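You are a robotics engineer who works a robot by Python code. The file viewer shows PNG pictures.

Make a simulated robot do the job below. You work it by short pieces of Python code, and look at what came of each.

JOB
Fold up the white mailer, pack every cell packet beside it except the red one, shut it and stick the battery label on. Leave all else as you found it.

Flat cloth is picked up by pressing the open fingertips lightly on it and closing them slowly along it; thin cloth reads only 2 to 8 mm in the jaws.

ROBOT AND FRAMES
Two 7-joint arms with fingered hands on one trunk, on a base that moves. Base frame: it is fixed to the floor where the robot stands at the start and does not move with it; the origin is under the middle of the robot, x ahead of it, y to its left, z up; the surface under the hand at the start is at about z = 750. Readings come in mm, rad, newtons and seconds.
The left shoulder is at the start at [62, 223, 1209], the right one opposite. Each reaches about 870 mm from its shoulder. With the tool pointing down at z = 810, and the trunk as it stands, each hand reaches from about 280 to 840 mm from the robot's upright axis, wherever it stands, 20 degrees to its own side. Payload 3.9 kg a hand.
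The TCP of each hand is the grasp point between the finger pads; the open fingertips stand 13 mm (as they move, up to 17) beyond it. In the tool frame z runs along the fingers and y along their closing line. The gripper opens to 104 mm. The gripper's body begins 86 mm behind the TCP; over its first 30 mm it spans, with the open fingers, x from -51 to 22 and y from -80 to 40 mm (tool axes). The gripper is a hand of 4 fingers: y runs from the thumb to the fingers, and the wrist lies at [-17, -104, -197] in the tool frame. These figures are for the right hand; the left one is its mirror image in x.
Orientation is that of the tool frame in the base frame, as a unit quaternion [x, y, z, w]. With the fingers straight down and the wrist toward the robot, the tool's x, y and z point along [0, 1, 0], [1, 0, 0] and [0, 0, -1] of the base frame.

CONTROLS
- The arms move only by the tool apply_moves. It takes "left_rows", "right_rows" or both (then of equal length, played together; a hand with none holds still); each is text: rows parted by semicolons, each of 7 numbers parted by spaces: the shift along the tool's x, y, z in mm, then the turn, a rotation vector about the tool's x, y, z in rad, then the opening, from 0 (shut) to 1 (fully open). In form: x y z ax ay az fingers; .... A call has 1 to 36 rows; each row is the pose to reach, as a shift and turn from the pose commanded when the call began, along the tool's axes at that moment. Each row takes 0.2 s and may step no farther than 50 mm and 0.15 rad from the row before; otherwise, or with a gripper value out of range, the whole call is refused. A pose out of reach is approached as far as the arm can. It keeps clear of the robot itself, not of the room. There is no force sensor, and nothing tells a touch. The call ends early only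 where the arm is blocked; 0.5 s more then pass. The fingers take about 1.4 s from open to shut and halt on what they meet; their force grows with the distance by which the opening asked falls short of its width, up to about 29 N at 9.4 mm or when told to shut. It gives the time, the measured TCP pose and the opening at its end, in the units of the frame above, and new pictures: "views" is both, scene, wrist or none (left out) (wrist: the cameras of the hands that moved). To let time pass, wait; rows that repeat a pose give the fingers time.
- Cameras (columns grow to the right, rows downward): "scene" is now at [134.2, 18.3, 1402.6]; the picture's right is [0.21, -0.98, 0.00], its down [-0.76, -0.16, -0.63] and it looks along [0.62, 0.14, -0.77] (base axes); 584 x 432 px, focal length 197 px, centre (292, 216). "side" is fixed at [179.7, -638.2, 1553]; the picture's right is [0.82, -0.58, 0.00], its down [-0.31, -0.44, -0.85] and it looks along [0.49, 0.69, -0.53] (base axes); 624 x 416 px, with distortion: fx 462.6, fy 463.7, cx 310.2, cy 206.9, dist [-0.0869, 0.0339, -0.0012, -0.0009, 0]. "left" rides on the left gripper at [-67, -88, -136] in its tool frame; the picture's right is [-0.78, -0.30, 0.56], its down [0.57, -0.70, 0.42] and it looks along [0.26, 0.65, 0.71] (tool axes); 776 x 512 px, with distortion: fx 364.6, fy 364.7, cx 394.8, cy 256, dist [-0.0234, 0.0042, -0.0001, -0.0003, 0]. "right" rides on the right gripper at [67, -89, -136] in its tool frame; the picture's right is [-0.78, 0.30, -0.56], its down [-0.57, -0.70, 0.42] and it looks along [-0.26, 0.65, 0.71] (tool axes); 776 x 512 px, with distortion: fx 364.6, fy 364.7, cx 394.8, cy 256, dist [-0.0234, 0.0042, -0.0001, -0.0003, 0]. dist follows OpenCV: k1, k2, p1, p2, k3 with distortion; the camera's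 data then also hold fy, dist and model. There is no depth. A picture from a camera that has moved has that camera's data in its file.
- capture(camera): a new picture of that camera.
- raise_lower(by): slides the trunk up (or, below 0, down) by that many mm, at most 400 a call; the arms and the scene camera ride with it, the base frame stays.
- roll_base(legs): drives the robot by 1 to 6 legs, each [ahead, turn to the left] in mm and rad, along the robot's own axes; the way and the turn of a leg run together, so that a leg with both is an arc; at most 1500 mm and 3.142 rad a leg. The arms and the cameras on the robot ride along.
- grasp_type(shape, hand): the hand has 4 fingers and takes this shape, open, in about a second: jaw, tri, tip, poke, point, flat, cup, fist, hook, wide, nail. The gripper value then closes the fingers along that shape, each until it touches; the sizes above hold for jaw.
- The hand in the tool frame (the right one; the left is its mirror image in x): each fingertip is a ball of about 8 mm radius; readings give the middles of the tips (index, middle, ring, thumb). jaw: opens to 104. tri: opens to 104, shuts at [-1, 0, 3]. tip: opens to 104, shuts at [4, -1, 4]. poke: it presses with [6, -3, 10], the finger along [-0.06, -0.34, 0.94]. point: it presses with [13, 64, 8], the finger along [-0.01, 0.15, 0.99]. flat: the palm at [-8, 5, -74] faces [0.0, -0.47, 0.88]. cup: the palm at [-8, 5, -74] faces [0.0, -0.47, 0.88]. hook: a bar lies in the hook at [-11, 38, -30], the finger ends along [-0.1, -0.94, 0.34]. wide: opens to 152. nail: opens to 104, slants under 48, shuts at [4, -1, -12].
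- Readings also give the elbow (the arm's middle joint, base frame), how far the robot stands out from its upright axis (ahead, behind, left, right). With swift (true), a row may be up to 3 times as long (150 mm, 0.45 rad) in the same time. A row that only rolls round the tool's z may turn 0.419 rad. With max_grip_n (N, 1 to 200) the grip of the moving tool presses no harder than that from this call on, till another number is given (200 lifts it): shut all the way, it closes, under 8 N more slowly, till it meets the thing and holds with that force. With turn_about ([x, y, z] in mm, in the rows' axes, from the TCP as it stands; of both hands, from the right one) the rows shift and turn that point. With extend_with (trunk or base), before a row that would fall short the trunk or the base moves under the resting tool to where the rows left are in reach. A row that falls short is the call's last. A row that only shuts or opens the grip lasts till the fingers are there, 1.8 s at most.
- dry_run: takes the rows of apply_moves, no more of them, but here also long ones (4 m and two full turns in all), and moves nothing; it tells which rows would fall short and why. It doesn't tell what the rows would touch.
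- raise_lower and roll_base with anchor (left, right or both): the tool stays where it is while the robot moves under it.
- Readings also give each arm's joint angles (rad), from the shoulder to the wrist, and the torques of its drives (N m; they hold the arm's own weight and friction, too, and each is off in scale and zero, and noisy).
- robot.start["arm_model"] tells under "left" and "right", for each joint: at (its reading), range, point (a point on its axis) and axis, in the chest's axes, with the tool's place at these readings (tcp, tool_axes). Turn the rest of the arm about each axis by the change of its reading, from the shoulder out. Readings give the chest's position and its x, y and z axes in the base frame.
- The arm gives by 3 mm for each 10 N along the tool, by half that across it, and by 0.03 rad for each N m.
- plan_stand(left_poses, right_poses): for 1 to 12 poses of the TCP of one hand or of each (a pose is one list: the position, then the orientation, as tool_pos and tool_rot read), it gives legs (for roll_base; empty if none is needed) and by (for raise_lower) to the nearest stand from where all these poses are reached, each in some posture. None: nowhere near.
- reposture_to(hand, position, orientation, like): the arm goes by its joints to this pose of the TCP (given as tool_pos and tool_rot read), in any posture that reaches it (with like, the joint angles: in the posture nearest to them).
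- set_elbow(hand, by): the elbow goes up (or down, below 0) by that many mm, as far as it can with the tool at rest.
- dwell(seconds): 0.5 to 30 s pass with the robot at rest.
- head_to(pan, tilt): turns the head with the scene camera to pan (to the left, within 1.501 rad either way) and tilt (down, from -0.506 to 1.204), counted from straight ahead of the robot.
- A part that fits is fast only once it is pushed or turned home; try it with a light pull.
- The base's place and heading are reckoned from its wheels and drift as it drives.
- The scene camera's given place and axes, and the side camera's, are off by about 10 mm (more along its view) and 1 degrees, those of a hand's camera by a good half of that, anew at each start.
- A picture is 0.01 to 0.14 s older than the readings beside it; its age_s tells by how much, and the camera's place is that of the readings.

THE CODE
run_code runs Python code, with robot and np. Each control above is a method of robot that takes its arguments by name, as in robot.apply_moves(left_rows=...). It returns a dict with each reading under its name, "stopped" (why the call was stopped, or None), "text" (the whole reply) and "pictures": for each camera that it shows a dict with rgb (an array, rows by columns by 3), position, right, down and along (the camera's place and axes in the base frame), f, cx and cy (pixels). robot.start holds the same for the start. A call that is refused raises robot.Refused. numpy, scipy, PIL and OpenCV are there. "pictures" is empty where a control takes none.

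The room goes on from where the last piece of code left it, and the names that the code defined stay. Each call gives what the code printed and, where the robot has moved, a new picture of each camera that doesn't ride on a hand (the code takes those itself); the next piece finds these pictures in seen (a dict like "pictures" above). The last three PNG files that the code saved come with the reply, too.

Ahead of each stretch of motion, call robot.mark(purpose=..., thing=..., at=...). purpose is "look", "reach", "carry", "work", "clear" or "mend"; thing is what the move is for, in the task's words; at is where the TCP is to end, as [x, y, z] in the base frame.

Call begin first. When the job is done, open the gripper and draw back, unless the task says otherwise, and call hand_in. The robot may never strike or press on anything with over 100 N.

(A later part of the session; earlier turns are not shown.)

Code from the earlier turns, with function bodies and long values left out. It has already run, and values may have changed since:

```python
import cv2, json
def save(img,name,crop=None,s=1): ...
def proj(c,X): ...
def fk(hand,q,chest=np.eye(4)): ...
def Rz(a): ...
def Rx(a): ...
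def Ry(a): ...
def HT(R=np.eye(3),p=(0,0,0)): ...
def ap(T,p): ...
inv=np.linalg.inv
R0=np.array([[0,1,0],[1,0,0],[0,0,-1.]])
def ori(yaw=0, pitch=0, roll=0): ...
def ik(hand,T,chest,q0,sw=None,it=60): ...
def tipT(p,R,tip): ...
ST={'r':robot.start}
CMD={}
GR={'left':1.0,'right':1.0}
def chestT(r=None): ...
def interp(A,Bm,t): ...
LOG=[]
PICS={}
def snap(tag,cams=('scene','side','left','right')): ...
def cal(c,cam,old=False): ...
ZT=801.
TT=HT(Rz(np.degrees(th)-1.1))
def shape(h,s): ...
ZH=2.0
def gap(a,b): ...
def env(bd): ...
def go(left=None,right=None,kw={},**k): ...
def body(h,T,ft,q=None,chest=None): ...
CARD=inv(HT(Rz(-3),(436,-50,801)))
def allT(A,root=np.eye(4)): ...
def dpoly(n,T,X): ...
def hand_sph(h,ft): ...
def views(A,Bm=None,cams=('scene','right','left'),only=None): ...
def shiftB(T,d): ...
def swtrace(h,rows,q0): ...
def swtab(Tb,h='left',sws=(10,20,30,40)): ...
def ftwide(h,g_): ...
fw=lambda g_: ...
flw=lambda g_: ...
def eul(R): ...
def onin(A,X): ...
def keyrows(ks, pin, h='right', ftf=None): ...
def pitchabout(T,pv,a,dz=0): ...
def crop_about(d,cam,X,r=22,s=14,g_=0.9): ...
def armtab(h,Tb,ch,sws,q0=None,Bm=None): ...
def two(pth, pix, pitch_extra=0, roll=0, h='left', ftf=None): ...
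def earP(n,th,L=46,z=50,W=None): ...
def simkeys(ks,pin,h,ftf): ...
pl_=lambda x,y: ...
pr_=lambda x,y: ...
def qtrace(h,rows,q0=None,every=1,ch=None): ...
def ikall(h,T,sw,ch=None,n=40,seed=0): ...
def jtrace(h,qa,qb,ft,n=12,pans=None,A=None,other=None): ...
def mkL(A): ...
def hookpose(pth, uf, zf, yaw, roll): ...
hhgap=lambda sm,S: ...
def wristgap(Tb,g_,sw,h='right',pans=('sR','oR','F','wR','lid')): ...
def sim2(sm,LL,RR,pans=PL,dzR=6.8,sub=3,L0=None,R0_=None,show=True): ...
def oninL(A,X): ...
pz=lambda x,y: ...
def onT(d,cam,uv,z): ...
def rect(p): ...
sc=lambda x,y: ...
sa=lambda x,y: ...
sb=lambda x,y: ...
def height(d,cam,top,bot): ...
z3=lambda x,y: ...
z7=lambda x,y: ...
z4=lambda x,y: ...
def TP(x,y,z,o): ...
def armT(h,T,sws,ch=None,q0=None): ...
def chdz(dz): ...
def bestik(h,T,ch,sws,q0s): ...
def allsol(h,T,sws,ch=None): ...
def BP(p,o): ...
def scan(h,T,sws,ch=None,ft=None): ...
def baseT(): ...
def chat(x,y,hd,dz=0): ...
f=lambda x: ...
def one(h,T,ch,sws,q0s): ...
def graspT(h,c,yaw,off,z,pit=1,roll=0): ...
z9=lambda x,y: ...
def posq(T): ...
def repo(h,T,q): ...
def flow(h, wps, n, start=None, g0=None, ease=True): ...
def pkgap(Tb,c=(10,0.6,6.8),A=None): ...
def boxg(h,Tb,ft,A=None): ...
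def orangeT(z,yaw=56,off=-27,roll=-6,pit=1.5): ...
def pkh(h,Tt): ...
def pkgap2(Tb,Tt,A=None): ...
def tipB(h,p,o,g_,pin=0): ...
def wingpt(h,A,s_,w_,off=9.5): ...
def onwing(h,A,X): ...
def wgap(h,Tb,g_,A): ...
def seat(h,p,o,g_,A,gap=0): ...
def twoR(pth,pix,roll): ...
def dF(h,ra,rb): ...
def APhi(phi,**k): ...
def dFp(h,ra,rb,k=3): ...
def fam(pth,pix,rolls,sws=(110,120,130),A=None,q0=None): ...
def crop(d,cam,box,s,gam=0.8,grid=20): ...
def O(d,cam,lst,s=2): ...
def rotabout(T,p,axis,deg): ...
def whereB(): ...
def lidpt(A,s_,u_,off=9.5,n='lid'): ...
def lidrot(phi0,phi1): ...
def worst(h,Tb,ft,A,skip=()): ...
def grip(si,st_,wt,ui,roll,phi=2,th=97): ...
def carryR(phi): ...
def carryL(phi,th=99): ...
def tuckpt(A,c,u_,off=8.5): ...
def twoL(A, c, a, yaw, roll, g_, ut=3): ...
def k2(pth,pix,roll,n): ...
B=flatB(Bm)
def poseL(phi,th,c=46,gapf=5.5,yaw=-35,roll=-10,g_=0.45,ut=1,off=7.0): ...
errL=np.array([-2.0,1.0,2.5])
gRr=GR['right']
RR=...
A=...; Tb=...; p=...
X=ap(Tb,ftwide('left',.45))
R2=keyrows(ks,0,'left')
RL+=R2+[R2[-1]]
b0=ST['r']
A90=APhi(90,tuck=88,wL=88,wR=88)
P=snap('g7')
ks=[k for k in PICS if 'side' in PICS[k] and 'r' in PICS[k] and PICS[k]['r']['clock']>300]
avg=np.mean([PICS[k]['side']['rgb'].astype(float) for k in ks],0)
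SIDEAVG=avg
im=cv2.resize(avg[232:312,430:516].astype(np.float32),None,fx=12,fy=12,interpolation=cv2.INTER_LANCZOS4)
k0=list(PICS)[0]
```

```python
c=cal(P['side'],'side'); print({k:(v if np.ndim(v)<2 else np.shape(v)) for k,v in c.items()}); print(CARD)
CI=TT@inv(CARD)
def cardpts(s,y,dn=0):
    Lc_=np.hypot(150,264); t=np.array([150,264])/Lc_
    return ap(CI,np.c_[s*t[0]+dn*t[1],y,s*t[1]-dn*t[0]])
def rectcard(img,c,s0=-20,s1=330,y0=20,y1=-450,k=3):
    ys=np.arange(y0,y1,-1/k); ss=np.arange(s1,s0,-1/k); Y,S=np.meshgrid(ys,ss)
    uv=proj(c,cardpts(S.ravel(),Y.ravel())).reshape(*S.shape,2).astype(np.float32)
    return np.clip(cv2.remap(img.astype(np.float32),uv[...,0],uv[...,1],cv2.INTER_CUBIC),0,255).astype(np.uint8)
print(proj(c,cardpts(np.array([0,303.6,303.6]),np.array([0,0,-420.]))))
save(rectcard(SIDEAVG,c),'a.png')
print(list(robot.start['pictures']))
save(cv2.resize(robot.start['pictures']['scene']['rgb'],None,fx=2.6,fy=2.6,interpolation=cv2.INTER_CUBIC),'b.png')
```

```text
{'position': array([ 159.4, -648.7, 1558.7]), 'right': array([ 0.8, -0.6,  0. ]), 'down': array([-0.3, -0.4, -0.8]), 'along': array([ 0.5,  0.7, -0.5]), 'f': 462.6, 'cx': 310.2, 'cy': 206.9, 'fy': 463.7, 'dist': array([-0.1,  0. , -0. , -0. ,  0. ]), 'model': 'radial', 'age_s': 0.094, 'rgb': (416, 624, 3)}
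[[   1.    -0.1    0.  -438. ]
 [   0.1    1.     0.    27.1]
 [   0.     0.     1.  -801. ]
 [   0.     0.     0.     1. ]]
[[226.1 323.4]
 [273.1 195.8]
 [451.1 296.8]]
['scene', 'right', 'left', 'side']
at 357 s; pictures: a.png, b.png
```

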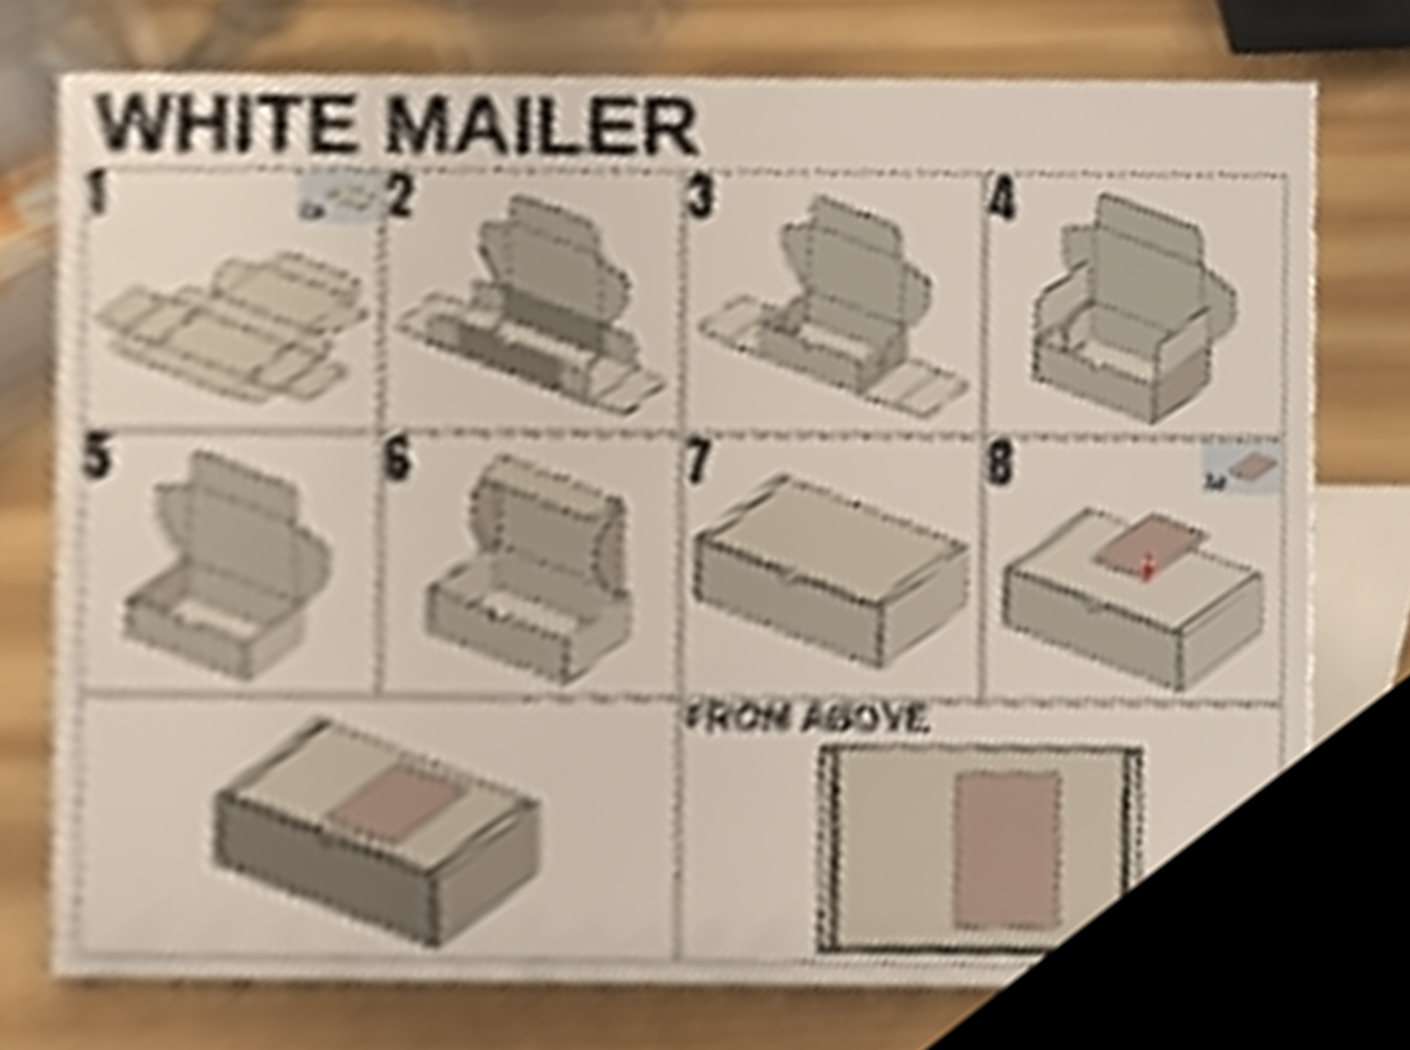

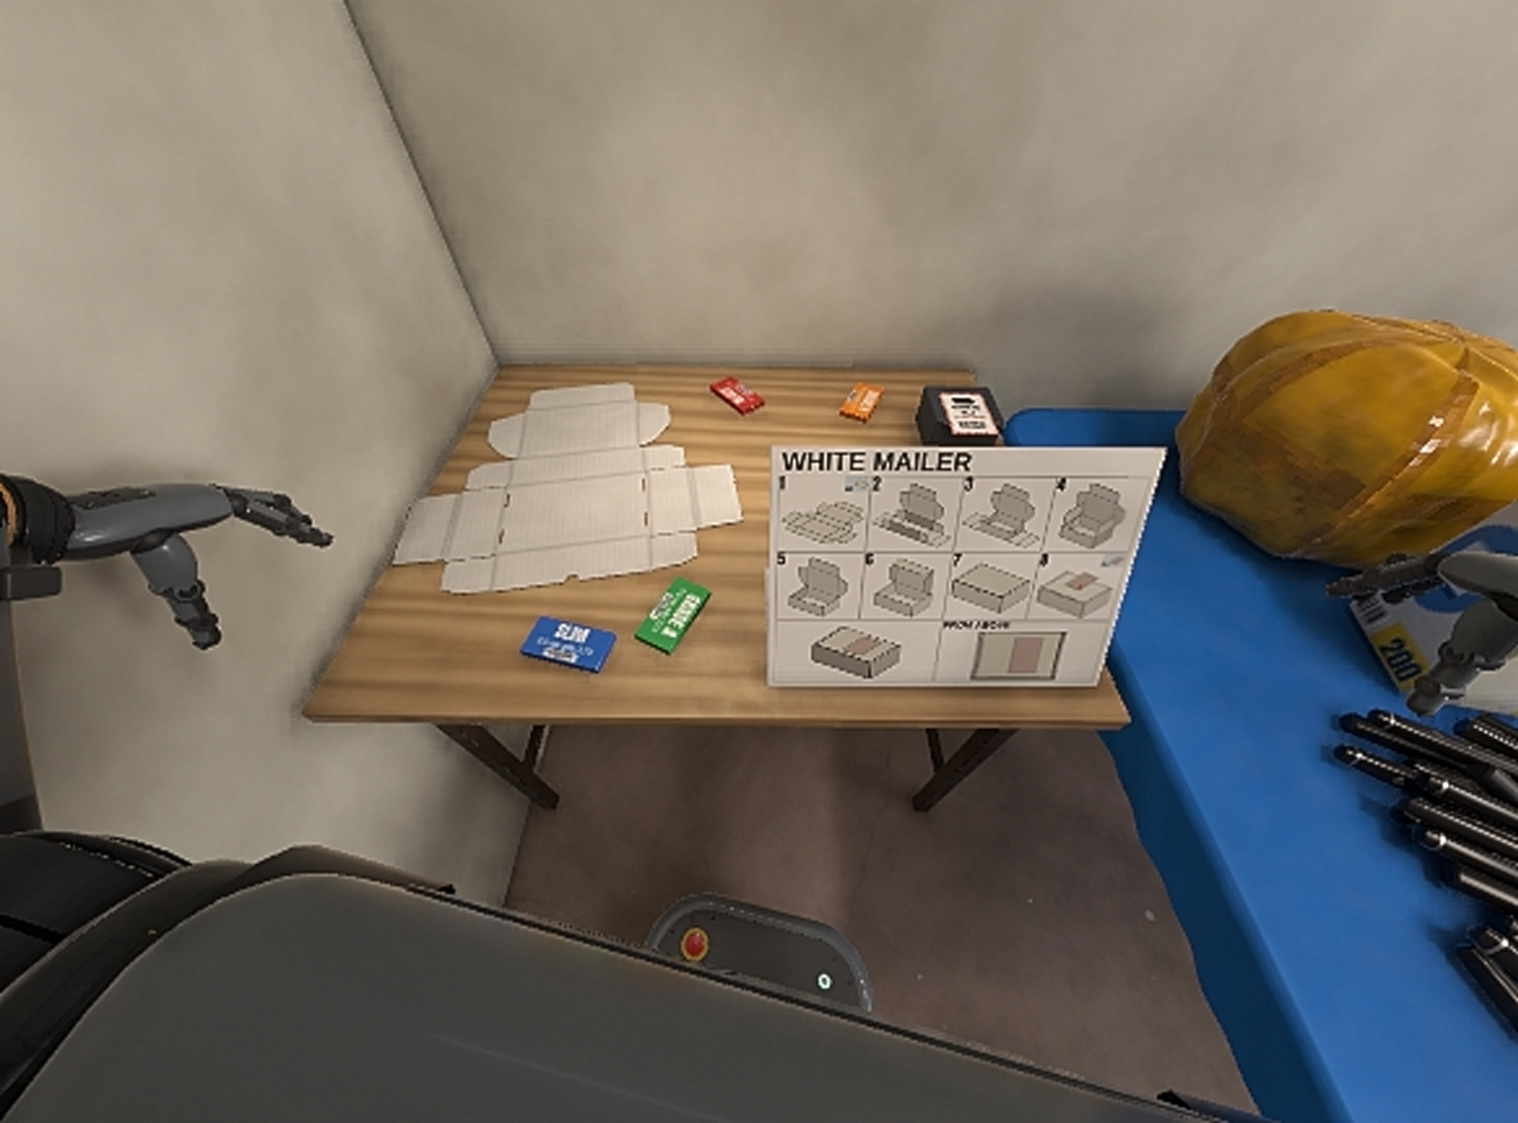

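```python
seenS={}
for r in LOG:
    for h in ('left','right'):
        if h+'_shape' in r: seenS.setdefault((h,r[h+'_shape']),[]).append((r[h+'_gripper_width'],r[h+'_fingertips'],r['clock']))
for k,v in seenS.items():
    v2=sorted(v,key=lambda x:x[0]); print(k,len(v)); 
    for x in (v2[0],v2[len(v2)//2],v2[-1]): print('    ',x)
print([k for k in PICS if any(PICS[k].get('r',{}).get(h+'_shape') in ('tip','nail','tri') for h in ('left','right'))])
```

```text
('left', 'jaw') 78
     (5.6, [[-8.0, 10.9, 3.8], [11.3, 8.3, 3.4], [30.4, 3.2, -1.7], [0.5, -3.9, 0.6]], 118.1)
     (52.2, [[-9.5, 34.0, 4.4], [11.0, 34.9, 3.9], [32.6, 33.9, -0.3], [0.4, -34.7, 3.1]], 183.6)
     (104.0, [[-12.0, 58.7, 1.9], [11.7, 61.3, 4.7], [35.1, 60.1, 0.6], [0.1, -61.4, 1.5]], 29.1)
('right', 'jaw') 3
     (103.4, [[11.8, 59.0, 3.0], [-10.8, 60.0, 3.7], [-34.8, 60.2, 0.5], [-0.2, -60.2, 1.0]], 3.4)
     (103.4, [[11.8, 59.0, 3.0], [-10.8, 60.0, 3.7], [-34.8, 60.2, 0.5], [-0.2, -60.2, 1.0]], 7.1)
     (103.4, [[11.8, 59.0, 3.0], [-10.8, 60.0, 3.7], [-34.8, 60.2, 0.5], [-0.2, -60.2, 1.0]], 11.5)
('right', 'nail') 29
     (40.8, [[10.1, 27.0, -11.9], [-11.3, -2.7, -46.8], [-30.9, -7.5, -53.7], [-0.3, -28.8, -13.5]], 23.9)
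     (42.8, [[9.4, 27.8, -12.3], [-11.0, -2.4, -45.1], [-30.9, -7.5, -53.7], [0.8, -29.9, -12.0]], 93.6)
     (98.3, [[12.0, 58.6, 3.5], [-11.3, -2.4, -43.7], [-29.8, -8.0, -48.4], [-0.2, -60.2, 1.0]], 12.4)
('right', 'flat') 18
     (0.0, [[16.9, 95.4, -23.6], [-11.8, 105.1, -18.6], [-39.6, 97.3, -24.1], [40.8, 56.6, -47.2]], 118.1)
     (95.7, [[16.2, 94.7, -24.2], [-11.8, 105.1, -18.6], [-39.6, 97.3, -24.1], [39.2, 56.3, -46.0]], 120.8)
     (96.0, [[17.5, 96.7, -29.1], [-11.8, 105.1, -18.6], [-39.6, 97.3, -24.1], [40.8, 56.6, -47.2]], 116.2)
('right', 'wide') 98
     (7.5, [[8.8, 12.3, 4.7], [-9.9, 10.6, 4.4], [-29.6, 10.8, -0.5], [0.2, -8.6, 0.8]], 180.2)
     (60.8, [[9.8, 38.2, 4.0], [-11.4, 37.9, 4.1], [-32.9, 38.5, -1.1], [0.5, -40.2, 3.1]], 172.4)
     (151.8, [[15.4, 81.9, -13.3], [-10.5, 83.4, -12.6], [-37.0, 84.5, -16.5], [-1.2, -83.6, -14.3]], 139.9)
('left', 'wide') 70
     (12.8, [[-7.5, 12.1, 3.6], [11.1, 12.9, 2.8], [31.7, 15.0, -1.3], [0.9, -7.3, -0.2]], 260.6)
     (64.7, [[-10.1, 38.6, 4.0], [10.9, 39.4, 4.0], [33.4, 40.2, 1.7], [-0.2, -41.0, 2.0]], 300.1)
     (151.2, [[-15.5, 83.1, -13.6], [11.3, 83.3, -12.3], [37.7, 82.4, -16.2], [-0.2, -84.1, -15.1]], 204.8)
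['s4', 's5', 's6', 's7', 's8', 's9', 's10', 's11', 's12', 's13', 's14', 's15', 's16', 's16_14', 's16_26', 's17', 's18', 's19', 's20', 's21', 's22', 's23', 's24', 's25', 's25b', 's26', 's27', 's28']
at 357 s; pictures: none, as the robot has not moved
```

```python
ch=chestT(); qR=np.array(ST['r']['right_joint angles']); qL=np.array(ST['r']['left_joint angles'])
def fttip(h,g_):
    f=np.array([[7+5*g_,7+51*g_,4],[-11,-2.5,-45],[-30,-8,-52],[1-1*g_,-9-51*g_,3-2*g_]],float)
    if h=='left': f[:,0]*=-1
    return f
ft_r=lambda g_: fttip('right',g_)
def dbox(p,lo,hi):
    d=np.maximum(np.array(lo)-p,p-np.array(hi)); return np.linalg.norm(np.maximum(d,0),axis=1)+np.minimum(d.max(1),0)
def d_disp(S):
    p=ap(inv(TT),S[:,:3])-[0,0,ZT]; d=np.minimum(dbox(p,(868,-447,0),(975,-333,71)),dbox(p,(860,-437,66),(870,-343,70)))-S[:,3]; return round(float(d.min()),1),int(d.argmin())
def palm(yw,pt=90,rl=0): # tool z points along yaw yw, pt degrees from straight down; thumb on top
    return Rz(yw)@Rx(rl)@Rz(180)@Ry(pt)@R0
print(palm(0).round(2))
PIN=np.array([4,-1,4.])
def pickT(x,y,z,yw,pt=90): return TT@tipT((x,y,ZT+z),palm(yw,pt),PIN)
for yw in (-50,-60,-70,-80):
  for pt in (90,78):
    T=pickT(845,-365,71,yw,pt); out=[]
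    for sw in (90,105,120):
        q,e=ik('right',T,ch,[-0.27,1.12,-0.52,1.33,0.39,-1.1,-0.84],sw); bd=body('right',T,fttip('right',0.0),q,ch)
        out.append('sw%d e%.0f card %d'%(sw,e,env(bd)[0]))
    S=body('right',T,fttip('right',0.2),q,ch)[0]
    print(yw,pt,out,q.round(2),'disp',d_disp(bd[0]),d_disp(S),'table',env(bd)[2])
S,N=hand_sph('right',fttip('right',0)); print(np.round(S[:30]).astype(int).tolist()); print(np.round(S[40:]).astype(int).tolist(),N[40:])
```

```text
[[-0. -0.  1.]
 [-1.  0. -0.]
 [ 0. -1. -0.]]
-50 90 ['sw90 e0 card -41', 'sw105 e0 card -14', 'sw120 e0 card 9'] [-0.3  1.2 -0.8  1.4 -0.  -1.  -0.5] disp (7.6, 39) (14.4, 9) table 20.9
-50 78 ['sw90 e0 card -13', 'sw105 e0 card 7', 'sw120 e0 card 28'] [-0.4  1.3 -0.7  1.5  0.2 -0.8 -0.7] disp (6.7, 39) (13.5, 39) table 29.0
-60 90 ['sw90 e0 card -16', 'sw105 e0 card 9', 'sw120 e0 card 34'] [-0.1  1.2 -0.9  1.3  0.2 -1.1 -0.5] disp (7.2, 39) (8.0, 23) table 20.9
-60 78 ['sw90 e0 card 4', 'sw105 e0 card 30', 'sw120 e0 card 51'] [-0.3  1.3 -0.8  1.4  0.4 -0.9 -0.7] disp (6.6, 39) (13.0, 23) table 29.0
-70 90 ['sw90 e0 card 7', 'sw105 e0 card 34', 'sw120 e0 card 58'] [ 0.   1.2 -1.1  1.3  0.4 -1.1 -0.5] disp (2.3, 23) (2.3, 23) table 20.9
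-70 78 ['sw90 e0 card 24', 'sw105 e0 card 50', 'sw120 e0 card 73'] [-0.1  1.3 -0.9  1.4  0.5 -1.  -0.6] disp (6.5, 39) (7.2, 23) table 29.0
-80 90 ['sw90 e0 card 30', 'sw105 e0 card 58', 'sw120 e0 card 81'] [ 0.1  1.2 -1.2  1.2  0.6 -1.2 -0.5] disp (-2.2, 23) (-2.2, 23) table 20.9
-80 78 ['sw90 e0 card 45', 'sw105 e0 card 71', 'sw120 e0 card 94'] [ 0.   1.3 -1.   1.3  0.7 -1.1 -0.6] disp (2.7, 23) (2.7, 23) table 29.0
[[12, 30, -80, 11], [11, 30, -63, 11], [10, 30, -47, 10], [9, 30, -30, 10], [9, 26, -23, 10], [8, 22, -17, 9], [8, 18, -10, 9], [8, 14, -5, 9], [7, 11, -1, 8], [7, 7, 4, 8], [-11, 31, -84, 11], [-11, 34, -66, 11], [-11, 36, -48, 10], [-11, 39, -31, 10], [-11, 31, -33, 10], [-11, 24, -36, 9], [-11, 16, -38, 9], [-11, 10, -40, 9], [-11, 4, -43, 8], [-11, -2, -45, 8], [-34, 30, -80, 11], [-33, 29, -63, 11], [-32, 28, -47, 10], [-31, 27, -30, 10], [-31, 20, -34, 10], [-31, 14, -38, 9], [-31, 7, -42, 9], [-30, 2, -45, 9], [-30, -3, -49, 8], [-30, -8, -52, 8]]
[[9, -45, -122, 17], [9, -27, -113, 17], [9, -9, -104, 17], [9, 8, -95, 17], [9, 24, -86, 17], [-12, -45, -122, 17], [-12, -27, -113, 17], [-12, -9, -104, 17], [-12, 8, -95, 17], [-12, 24, -86, 17], [-34, -45, -122, 17], [-34, -27, -113, 17], [-34, -9, -104, 17], [-34, 8, -95, 17], [-34, 24, -86, 17], [-17, -62, -145, 36], [70, -95, -143, 24], [35, -85, -140, 14]] ['palm', 'palm', 'palm', 'palm', 'palm', 'palm', 'palm', 'palm', 'palm', 'palm', 'palm', 'palm', 'palm', 'palm', 'palm', 'flange', 'cam', 'cam']
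at 357 s; pictures: none, as the robot has not moved
```

```python
def d_mail(S): p=ap(inv(B),S[:,:3]); return round(float((dbox(p,(-81,-120,0),(79,120,75))-S[:,3]).min()),1)
YW,PT=-70,80
Tpk=pickT(845,-365,72,YW,PT)
for back,up in ((90,65),(120,90)):
    Tpre=Tpk.copy(); Tpre[:3,3]+=-back*Tpk[:3,2]+[0,0,up]
    qpre,e=ik('right',Tpre,ch,[-0.1,1.3,-0.9,1.4,0.5,-1.,-0.6],122); print('pre',(inv(TT)@Tpre)[:3,3].round(0),qpre.round(2),round(e))
    for lift in (0,50):
        q0,_=ik('right',shiftB(CMD['right'],(0,0,lift)),ch,qR); out=[]
        for t in np.linspace(0,1,9):
            q=q0*(1-t)+qpre*t; F=fk('right',q,ch)[0]; bd=body('right',F,fttip('right',1),q,ch); en=env(bd)
            out.append('   %s card %d wall %d table %.0f disp %.0f box %.0f'%((inv(TT)@F)[:3,3].round(0)-[0,0,ZT],en[0],en[1],en[2],d_disp(bd[0])[0],d_mail(bd[0])))
        print(' lift',lift); print('\n'.join(out))
```

```text
pre [ 817. -276.  953.] [-0.1  1.6 -0.9  1.9  0.6 -1.3 -0.4] 0
 lift 0
   [821. 113. 120.] card 131 wall 235 table 87 disp 246 box 37
   [842.  80.  85.] card 123 wall 242 table 58 disp 248 box 48
   [858.  35.  58.] card 117 wall 239 table 41 disp 251 box 75
   [867. -19.  42.] card 110 wall 240 table 23 disp 249 box 98
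   [868. -77.  39.] card 104 wall 242 table 6 disp 194 box 111
   [ 862. -135.   49.] card 98 wall 250 table 2 disp 142 box 134
   [ 851. -190.   72.] card 93 wall 264 table 14 disp 108 box 167
   [ 835. -238.  107.] card 87 wall 283 table 43 disp 111 box 205
   [ 817. -276.  152.] card 76 wall 305 table 86 disp 82 box 220
 lift 50
   [821. 113. 170.] card 149 wall 236 table 137 disp 270 box 73
   [843.  82. 130.] card 140 wall 241 table 103 disp 271 box 77
   [860.  40.  98.] card 131 wall 238 table 81 disp 273 box 79
   [870. -12.  76.] card 122 wall 237 table 58 disp 256 box 102
   [872. -70.  67.] card 114 wall 238 table 34 disp 200 box 118
   [ 866. -129.   70.] card 105 wall 246 table 24 disp 150 box 135
   [ 854. -185.   86.] card 97 wall 261 table 29 disp 118 box 166
   [ 837. -235.  114.] card 86 wall 281 table 50 disp 113 box 204
   [ 817. -276.  152.] card 76 wall 305 table 86 disp 82 box 220
pre [ 807. -249.  984.] [-0.   1.6 -1.   2.   0.7 -1.3 -0.4] 0
 lift 0
   [821. 113. 120.] card 131 wall 235 table 87 disp 246 box 37
   [842.  82.  89.] card 125 wall 242 table 62 disp 252 box 48
   [857.  40.  66.] card 119 wall 239 table 49 disp 260 box 72
   [864. -10.  54.] card 114 wall 241 table 35 disp 259 box 94
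   [863. -64.  54.] card 108 wall 245 table 21 disp 207 box 107
   [ 856. -119.   68.] card 102 wall 255 table 21 disp 161 box 123
   [ 843. -170.   94.] card 90 wall 271 table 37 disp 137 box 151
   [ 826. -214.  133.] card 78 wall 291 table 69 disp 137 box 188
   [ 807. -249.  183.] card 69 wall 315 table 117 disp 118 box 223
 lift 50
   [821. 113. 170.] card 149 wall 236 table 137 disp 270 box 73
   [842.  85. 134.] card 141 wall 242 table 108 disp 275 box 77
   [857.  45. 106.] card 132 wall 239 table 89 disp 282 box 78
   [865.  -4.  88.] card 124 wall 241 table 70 disp 265 box 98
   [865. -58.  82.] card 114 wall 244 table 49 disp 214 box 112
   [ 858. -113.   89.] card 101 wall 254 table 42 disp 171 box 127
   [ 844. -166.  109.] card 90 wall 270 table 51 disp 147 box 152
   [ 827. -212.  140.] card 79 wall 291 table 76 disp 140 box 188
   [ 807. -249.  183.] card 69 wall 315 table 117 disp 118 box 223
at 357 s; pictures: none, as the robot has not moved
```

```python
LW,LL=76,118
TgL=tipT((-LL/2+11,LW/2-11,0),palm(YW,90),PIN)     # hand in the label's frame
def labelpose(al,be,dz=0,cen=(0,-20),yaw=0):
    R=Rz(yaw)@Ry(be)@Rx(al); c=np.array([LL/2,-LW/2,0]); p=np.array([cen[0],cen[1],74.5+dz])+Rz(yaw)@c-R@c
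    return HT(R,p)
for al,be in ((22,2),(17,5),(14,8)):
    T=B@labelpose(al,be)@TgL; out=[]
    for sw in (90,105,120):
        q,e=ik('right',T,ch,[1.1,0.73,-1.96,1.87,0.67,-1.39,-0.38],sw); bd=body('right',T,fttip('right',0),q,ch)
        out.append('sw%d e%.0f card %d q%s'%(sw,e,env(bd)[0],q.round(2)))
    print(al,be,'pinch',ap(inv(B)@T,PIN).round(0),'box gap',d_mail(bd[0]),out)
Tpl=B@labelpose(17,5)@TgL; qpl,_=ik('right',Tpl,ch,[1.1,0.73,-1.96,1.87,0.67,-1.39,-0.38],110); bdR=body('right',Tpl,fttip('right',0),qpl,ch)
print('wrist B',ap(inv(B),fk('right',qpl,ch)[1][[3,5]]).round(0))
res=[]
for yaw in (-30,-50,-70,-90,-110):
  for pt in (-15,0,15):
    for rl in (-40,-20,0):
      for sw in (10,25):
        T=tipB('left',(35,-25,92),(yaw,pt,rl),0.0); q=qL.copy()
        for t in (0.33,0.66,1): q,e=ik('left',interp(fk('left',qL,ch)[0],T,t),ch,q,sw,it=30)
        if e>2: continue
        bd=body('left',T,ftwide('left',0),q,ch); res.append((gap(bd,bdR),env(bd)[1],yaw,pt,rl,sw,q.round(1).tolist()))
res.sort(key=lambda x:-x[0][0]); 
for x in res[:14]: print(x)
```

```text
22 2 pinch [-47.   2. 103.] box gap -5.6 ['sw90 e0 card 88 q[ 1.   0.8 -2.1  2.1  0.3 -1.5 -0.3]', 'sw105 e0 card 115 q[ 1.2  0.7 -2.3  2.1  0.4 -1.4 -0.1]', 'sw120 e0 card 115 q[ 1.4  0.6 -2.5  2.1  0.5 -1.3  0.1]']
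17 5 pinch [-46.   4. 103.] box gap -9.7 ['sw90 e0 card 99 q[ 1.   0.7 -2.1  2.   0.4 -1.6 -0.3]', 'sw105 e0 card 129 q[ 1.2  0.6 -2.3  2.1  0.5 -1.4 -0.1]', 'sw120 e0 card 129 q[ 1.4  0.5 -2.4  2.1  0.6 -1.3  0.1]']
14 8 pinch [-45.   5. 105.] box gap -9.8 ['sw90 e0 card 108 q[ 1.   0.7 -2.1  2.   0.4 -1.6 -0.3]', 'sw105 e0 card 140 q[ 1.2  0.6 -2.3  2.   0.6 -1.5 -0.1]', 'sw120 e0 card 140 q[ 1.4  0.5 -2.4  2.   0.7 -1.4  0. ]']
wrist B [[-101.  -81.  515.]
 [ -81.  161.  263.]]
((68, 'iT', 'tT'), 111, -90, 0, -40, 10, [0.8, -0.2, -0.5, 0.6, 1.3, -1.1, -0.6])
((68, 'iT', 'tT'), 111, -90, 0, -40, 25, [0.8, -0.2, -0.7, 0.6, 1.4, -1.1, -0.6])
((68, 'iT', 'tT'), 109, -110, 15, -20, 25, [0.7, -0.1, -0.7, 0.9, 1.3, -1.0, -0.9])
((67, 't2', 'r1'), 104, -90, 15, -40, 25, [0.6, -0.0, -0.7, 1.0, 1.4, -0.9, -0.6])
((66, 'arm', 'arm'), 115, -70, -15, -40, 25, [0.7, -0.1, -0.8, 0.8, 1.2, -1.0, -0.1])
((64, 'arm', 'arm'), 129, -110, 0, -20, 25, [0.8, -0.2, -0.8, 0.7, 1.2, -1.1, -0.8])
((62, 'arm', 'arm'), 111, -90, 15, -40, 10, [0.5, -0.1, -0.5, 1.0, 1.3, -1.0, -0.6])
((56, 'arm', 'arm'), 121, -110, 15, -20, 10, [0.6, -0.2, -0.6, 0.9, 1.2, -1.1, -0.9])
((54, 'arm', 'arm'), 122, -70, -15, -40, 10, [0.7, -0.2, -0.6, 0.8, 1.0, -1.1, -0.2])
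((54, 'arm', 'arm'), 145, -110, 0, -20, 10, [0.8, -0.2, -0.6, 0.7, 1.0, -1.2, -0.8])
((47, 'arm', 'arm'), 101, -70, 0, -40, 25, [0.5, 0.0, -0.8, 1.2, 1.1, -0.8, -0.0])
((47, 'arm', 'arm'), 134, -90, -15, -20, 25, [0.8, -0.2, -0.9, 0.8, 1.0, -1.1, -0.3])
((36, 'arm', 'arm'), 128, -70, 0, -40, 10, [0.4, -0.1, -0.7, 1.2, 1.0, -0.9, -0.1])
((35, 'arm', 'arm'), 154, -90, -15, -20, 10, [0.8, -0.3, -0.7, 0.8, 0.8, -1.2, -0.3])
at 357 s; pictures: none, as the robot has not moved
```

```python
RL=[(shiftB(CMD['left'],d),0.45) for d in ((0,0,7),(0,0,16),(4,6,36),(8,14,50))]
TRu=shiftB(CMD['right'],(-5,-45,105))
RR=flow('right',[(TRu,GR['right'])],4)
robot.mark(purpose='clear',thing='lid of the mailer',at=[float(x) for x in RL[-1][0][:3,3]])
go(RL,RR,ftl=flw,ftr=fw,box=False,every=0,lim=(50,55,15))
P=snap('g8'); views(A90,B,cams=('side','right','left'),only=('lid','F','sL','sR','oR','oL'))
```

```text
right max step 29 mm 0.000 rad
DRY 4 ['every row is in reach']
left wide w 68.8 tcp [-55.1   2.9 126. ] err [-1.1  1.4 -1.2] 0.005 sw 45 clr 142 92 q [0.689, 0.052, -1.573, 1.552, 0.054, -1.358, 1.663]
   tips [[-26.7, -30.9, 120.9], [-15.4, -12.3, 119.2], [-2.4, 5.1, 119.6], [-90.9, 27.3, 124.7]]
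right wide w 67.1 tcp [  -4.3 -201.3  224.4] err [-1.  -0.8 -0.8] 0.004 sw 123 clr 197 539 q [0.51, 1.557, -1.403, 1.499, 0.374, 0.843, 1.178]
   tips [[30.4, -186.4, 241.2], [35.6, -205.0, 232.9], [41.0, -225.7, 226.4], [-40.8, -203.9, 206.1]]
at 358 s; pictures: scene, side, a.png, b.png, c.png
```

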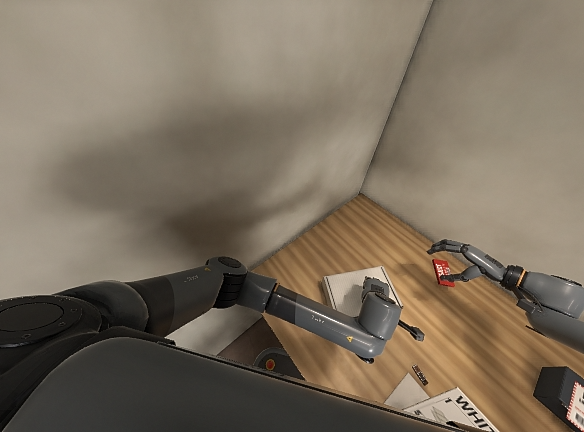

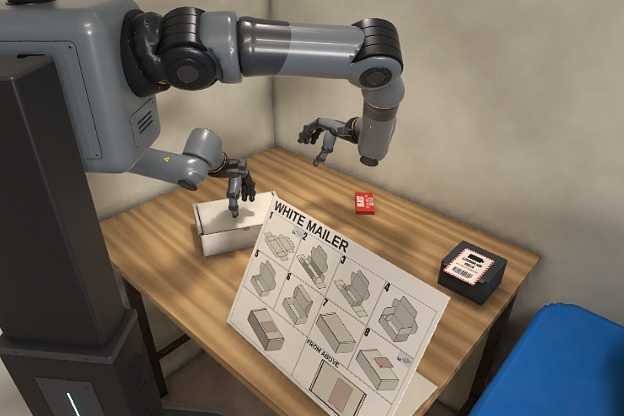

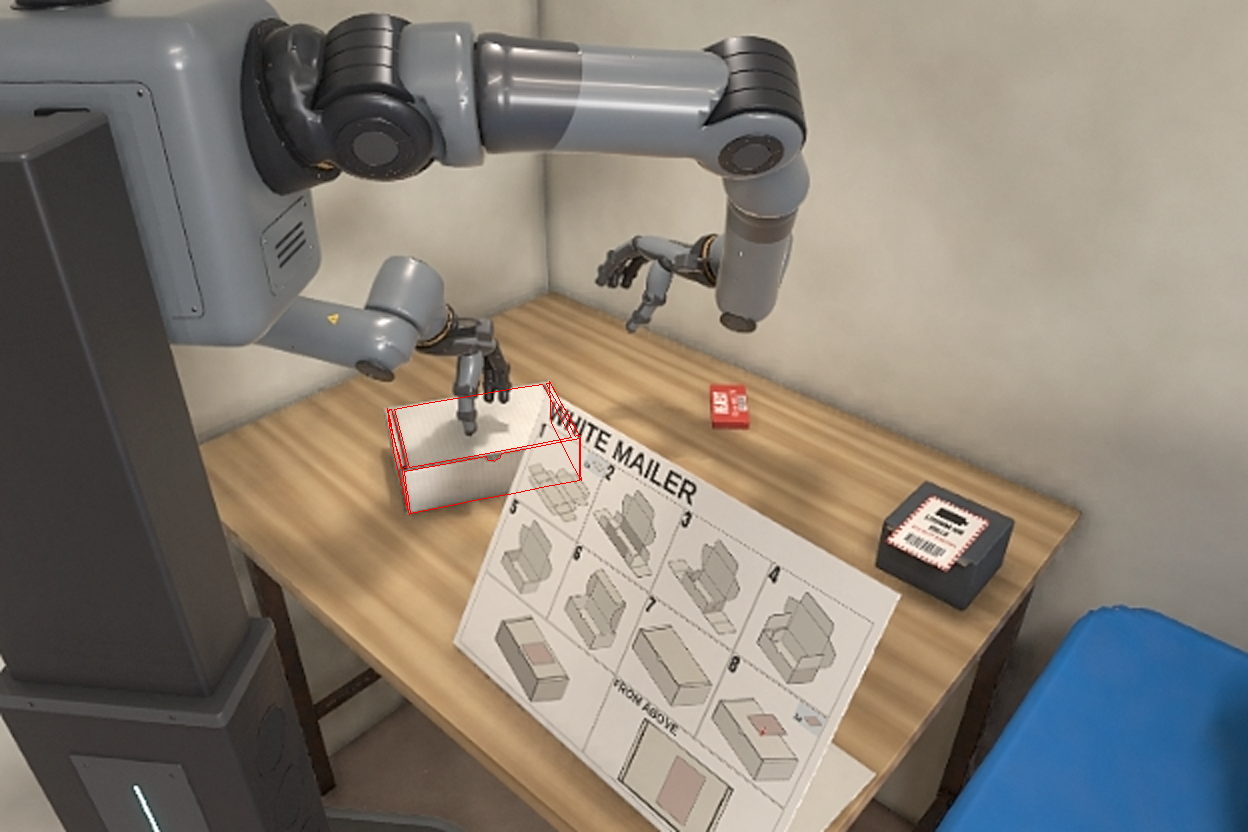

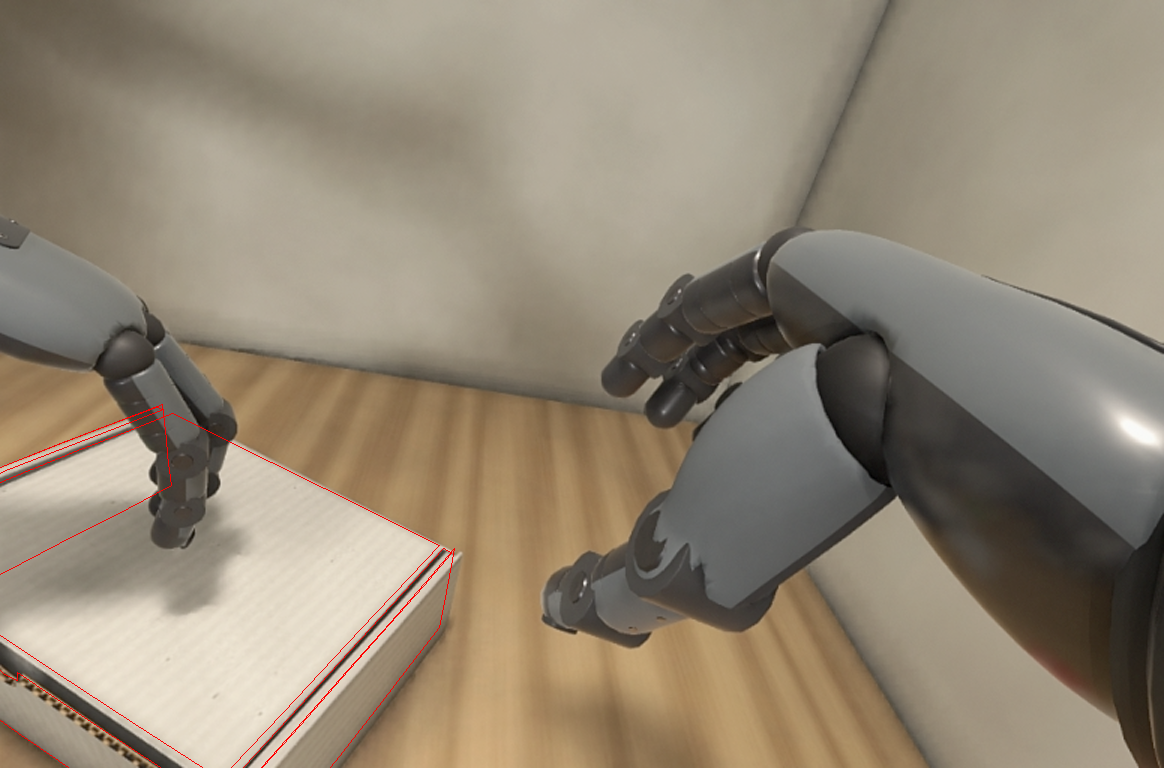

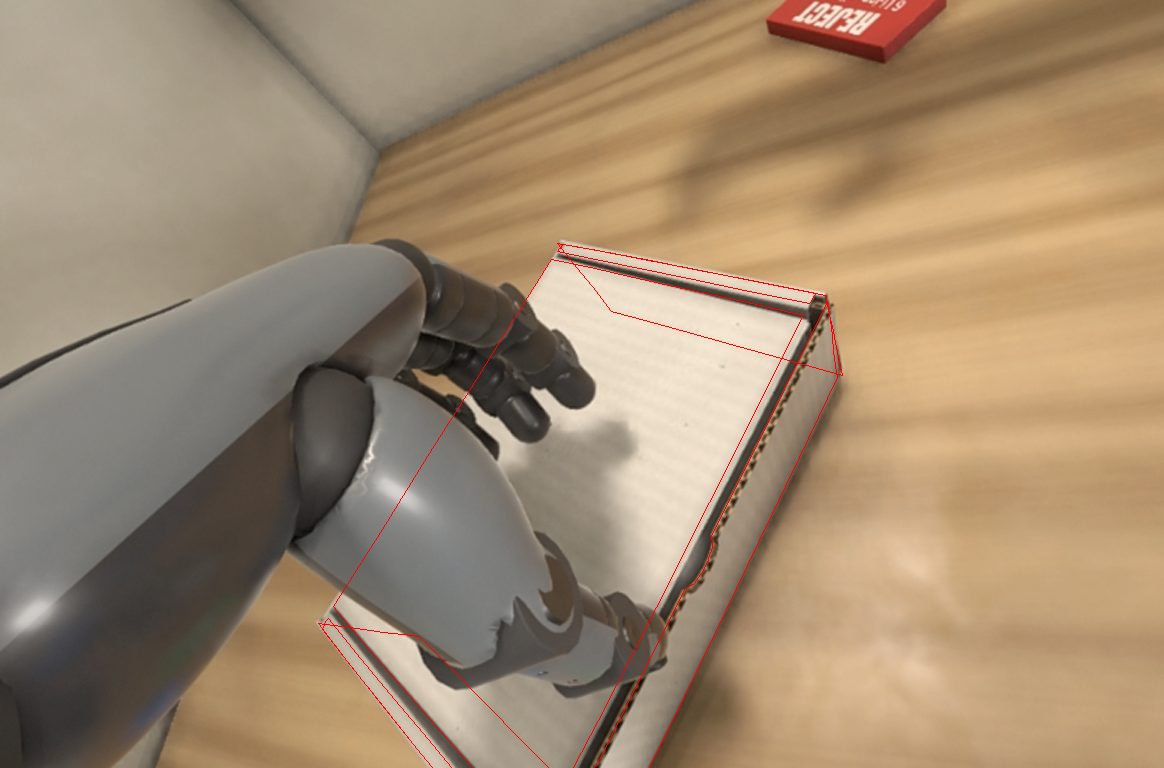

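```python
ch=chestT(); qR=np.array(ST['r']['right_joint angles']); qL=np.array(ST['r']['left_joint angles'])
Tpl=B@labelpose(25,4)@TgL; qpl,_=ik('right',Tpl,ch,[1.1,0.73,-1.96,1.87,0.67,-1.39,-0.38],110); bdR=body('right',Tpl,fttip('right',0),qpl,ch); print('place gap',d_mail(bdR[0]))
Tph=shiftB(Tpl,(0,-10,50)); qph,_=ik('right',Tph,ch,qpl,115); bdR2=body('right',Tph,fttip('right',0),qph,ch)
Tbk=shiftB(Tpl,(-25,45,20)); qbk,_=ik('right',Tbk,ch,qpl,110); bdR3=body('right',Tbk,fttip('right',0.2),qbk,ch)
for p,o in (((70,60,135),(-100,8,-28)),((90,90,140),(-95,5,-28)),((80,40,130),(-105,10,-25)),((110,60,130),(-100,5,-20))):
  for sw in (5,18):
    T=BP(p,o); q,e=ik('left',T,ch,[0.7,-0.1,-0.7,0.9,1.3,-1.0,-0.9],sw); bd=body('left',T,ftwide('left',.45),q,ch)
    tr=[]
    for t in np.linspace(0,1,9):
        qq=qL*(1-t)+q*t; b_=body('left',fk('left',qq,ch)[0],ftwide('left',.45),qq,ch); tr.append((env(b_)[1],d_mail(b_[0])))
    print(p,o,sw,'e%.0f'%e,q.round(2),'wall',env(bd)[1],'gaps',gap(bd,bdR)[0],gap(bd,bdR2)[0],gap(bd,bdR3)[0],'path wall/box',np.min(tr,0))
Tpk=pickT(845,-365,72,YW,PT); Tpre=Tpk.copy(); Tpre[:3,3]+=-95*Tpk[:3,2]+[0,0,70]
qpre,e=ik('right',Tpre,ch,[-0.1,1.3,-0.9,1.4,0.5,-1.,-0.6],124); print(qpre.round(2))
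for t in np.linspace(0,1,9):
    q=qR*(1-t)+qpre*t; F=fk('right',q,ch)[0]; bd=body('right',F,fttip('right',1),q,ch); en=env(bd)
    print('   %s card %d wall %d table %.0f disp %.0f box %.0f'%((inv(TT)@F)[:3,3].round(0)-[0,0,ZT],en[0],en[1],en[2],d_disp(bd[0])[0],d_mail(bd[0])))
```

```text
place gap 3.8
(70, 60, 135) (-100, 8, -28) 5 e0 [ 0.4 -0.1 -0.4  1.4  1.  -1.4 -0.6] wall 61 gaps 74 65 92 path wall/box [61.  29.1]
(70, 60, 135) (-100, 8, -28) 18 e0 [ 0.4  0.1 -0.6  1.4  1.1 -1.3 -0.5] wall 61 gaps 74 65 105 path wall/box [61.  12.1]
(90, 90, 140) (-95, 5, -28) 5 e0 [ 0.3 -0.  -0.4  1.4  0.9 -1.4 -0.5] wall 36 gaps 90 84 109 path wall/box [36.  35.7]
(90, 90, 140) (-95, 5, -28) 18 e0 [ 0.4  0.1 -0.5  1.5  1.1 -1.3 -0.5] wall 35 gaps 90 84 120 path wall/box [35.  17.7]
(80, 40, 130) (-105, 10, -25) 5 e0 [ 0.5 -0.1 -0.4  1.2  1.  -1.3 -0.7] wall 62 gaps 87 79 91 path wall/box [62.  25.8]
(80, 40, 130) (-105, 10, -25) 18 e0 [ 0.5  0.  -0.6  1.2  1.1 -1.2 -0.7] wall 62 gaps 87 79 110 path wall/box [62.   9.6]
(110, 60, 130) (-100, 5, -20) 5 e0 [ 0.4 -0.1 -0.4  1.3  0.9 -1.4 -0.7] wall 46 gaps 107 103 99 path wall/box [46.  35.7]
(110, 60, 130) (-100, 5, -20) 18 e0 [ 0.5  0.1 -0.6  1.3  1.  -1.3 -0.6] wall 45 gaps 107 103 118 path wall/box [45.  19.2]
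[ 0.   1.6 -1.   1.9  0.6 -1.3 -0.4]
   [859.  84. 224.] card 197 wall 199 table 190 disp 271 box 143
   [882.  62. 180.] card 183 wall 204 table 152 disp 270 box 139
   [898.  26. 143.] card 169 wall 202 table 124 disp 271 box 136
   [905. -21. 115.] card 154 wall 203 table 98 disp 250 box 148
   [902. -75.  98.] card 140 wall 208 table 67 disp 199 box 156
   [ 890. -131.   94.] card 125 wall 223 table 49 disp 153 box 160
   [ 870. -185.  103.] card 107 wall 245 table 46 disp 124 box 177
   [ 844. -233.  125.] card 90 wall 273 table 61 disp 114 box 206
   [ 815. -272.  158.] card 74 wall 307 table 92 disp 88 box 224
at 358 s; pictures: none, as the robot has not moved
```

```python
import itertools,time
res=[]; t0=time.time()
for v,u,z,yaw,pt,rl,sw in itertools.product((70,100),(0,40),(135,),(-70,-90,-110),(-10,5),(-25,-10),(8,22)):
    T=BP((v,u,z),(yaw,pt,rl)); q,e=ik('left',T,ch,[0.5,-0.1,-0.5,1.1,1.0,-1.2,-0.5],sw,it=25)
    if e>1: continue
    bd=body('left',T,ftwide('left',.45),q,ch); gs=min(gap(bd,x)[0] for x in (bdR,bdR2,bdR3)); w=env(bd)[1]
    res.append((min(gs,w-20),gs,w,(v,u,z),(yaw,pt,rl),sw,q.round(2).tolist()))
res.sort(key=lambda x:-x[0])
for x in res[:12]:
    q=np.array(x[-1]); tr=[]
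    for t in np.linspace(0,1,9):
        qq=qL*(1-t)+q*t; b_=body('left',fk('left',qq,ch)[0],ftwide('left',.45),qq,ch); tr.append((env(b_)[1],d_mail(b_[0])))
    print(x,np.min(tr,0))
```

```text
(76, 87, 96, (100, 0, 135), (-110, 5, -10), 22, [0.65, -0.02, -0.69, 1.15, 1.02, -1.16, -0.74]) [91.  21.8]
(75, 79, 95, (70, 0, 135), (-110, 5, -25), 8, [0.71, -0.17, -0.48, 0.92, 1.04, -1.33, -0.77]) [91. 28.]
(75, 81, 95, (70, 0, 135), (-110, 5, -25), 22, [0.75, -0.08, -0.64, 0.94, 1.21, -1.26, -0.72]) [91.   9.7]
(75, 75, 96, (100, 0, 135), (-70, -10, -25), 22, [0.61, 0.0, -0.74, 1.2, 0.82, -1.12, 0.07]) [91. 25.]
(74, 76, 94, (100, 0, 135), (-90, -10, -25), 8, [0.76, -0.18, -0.51, 0.88, 0.87, -1.31, -0.42]) [91.  35.7]
(74, 89, 94, (100, 0, 135), (-90, -10, -25), 22, [0.8, -0.09, -0.67, 0.9, 1.03, -1.24, -0.36]) [91.  19.4]
(73, 73, 125, (70, 0, 135), (-110, -10, -25), 22, [1.0, -0.21, -0.72, 0.59, 1.21, -1.33, -0.72]) [91.  11.2]
(73, 73, 93, (70, 40, 135), (-90, -10, -25), 22, [0.58, 0.02, -0.71, 1.26, 0.94, -1.32, -0.25]) [91.  17.4]
(73, 73, 97, (100, 0, 135), (-110, 5, -10), 8, [0.59, -0.13, -0.53, 1.13, 0.86, -1.25, -0.81]) [91.  35.7]
(72, 72, 97, (100, 40, 135), (-110, -10, -10), 22, [0.65, -0.02, -0.73, 1.21, 0.84, -1.37, -0.61]) [91.  27.6]
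(69, 69, 108, (70, 0, 135), (-90, -10, -25), 22, [0.71, -0.08, -0.72, 1.05, 0.98, -1.25, -0.28]) [91.  19.3]
(67, 67, 102, (70, 40, 135), (-90, -10, -25), 8, [0.52, -0.1, -0.56, 1.23, 0.78, -1.41, -0.34]) [91. 33.]
at 358 s; pictures: none, as the robot has not moved
```

```python
TLp=BP((102,4,138),(-90,-9,-23)); qLp,e=ik('left',TLp,ch,[0.76,-0.18,-0.51,0.88,0.87,-1.31,-0.42],9)
tr=[]
for t in np.linspace(0,1,11):
    qq=qL*(1-t)+qLp*t; b_=body('left',fk('left',qq,ch)[0],ftwide('left',.45),qq,ch); tr.append((env(b_)[1],d_mail(b_[0])))
print(qLp.round(2),np.min(tr,0))
robot.mark(purpose='clear',thing='mailer, left hand waits behind it',at=[float(x) for x in TLp[:3,3]])
repo('left',TLp,qLp)
robot.mark(purpose='reach',thing='battery label on its dispenser',at=[float(x) for x in Tpk[:3,3]])
shape('right','tip')
try: repo('right',Tpre,qpre)
except robot.Refused as e: print('REFUSED',e)
P=snap('h1')
save(cv2.resize(P['right']['rgb'],None,fx=2,fy=2,interpolation=cv2.INTER_CUBIC),'a.png')
save(cv2.resize(P['left']['rgb'],None,fx=1.5,fy=1.5,interpolation=cv2.INTER_CUBIC),'b.png')
save(cv2.resize(P['side']['rgb'],None,fx=2,fy=2,interpolation=cv2.INTER_CUBIC),'c.png')
```

```text
[ 0.7 -0.1 -0.5  1.   0.8 -1.3 -0.4] [91.  35.7]
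stopped None
left wide w 68.8 tcp [101.4   4.1 137.9] err [-0.6  0.1 -0.1] 0.005 sw 28 clr 380 92 q [0.771, -0.026, -0.744, 1.016, 1.049, -1.216, -0.311]
   tips [[87.1, -37.6, 132.4], [107.4, -36.4, 124.4], [128.2, -37.4, 118.3], [102.4, 47.3, 140.9]]
right tip [[12.6, 57.7, 2.5], [-11.0, -3.4, -44.4], [-30.0, -7.5, -49.1], [-0.1, -60.2, 0.9]] 103.3
stopped None
right tip w 103.6 tcp [-338.4 -334.1  157.9] err [ 1.  -0.8 -0.3] 0.005 sw 124 clr 75 546 q [0.007, 1.595, -1.03, 1.895, 0.635, -1.262, -0.405]
   tips [[-342.5, -320.0, 100.6], [-301.6, -309.1, 169.2], [-281.3, -315.2, 174.8], [-346.1, -342.7, 217.0]]
at 365 s; pictures: scene, side, a.png, b.png, c.png
```

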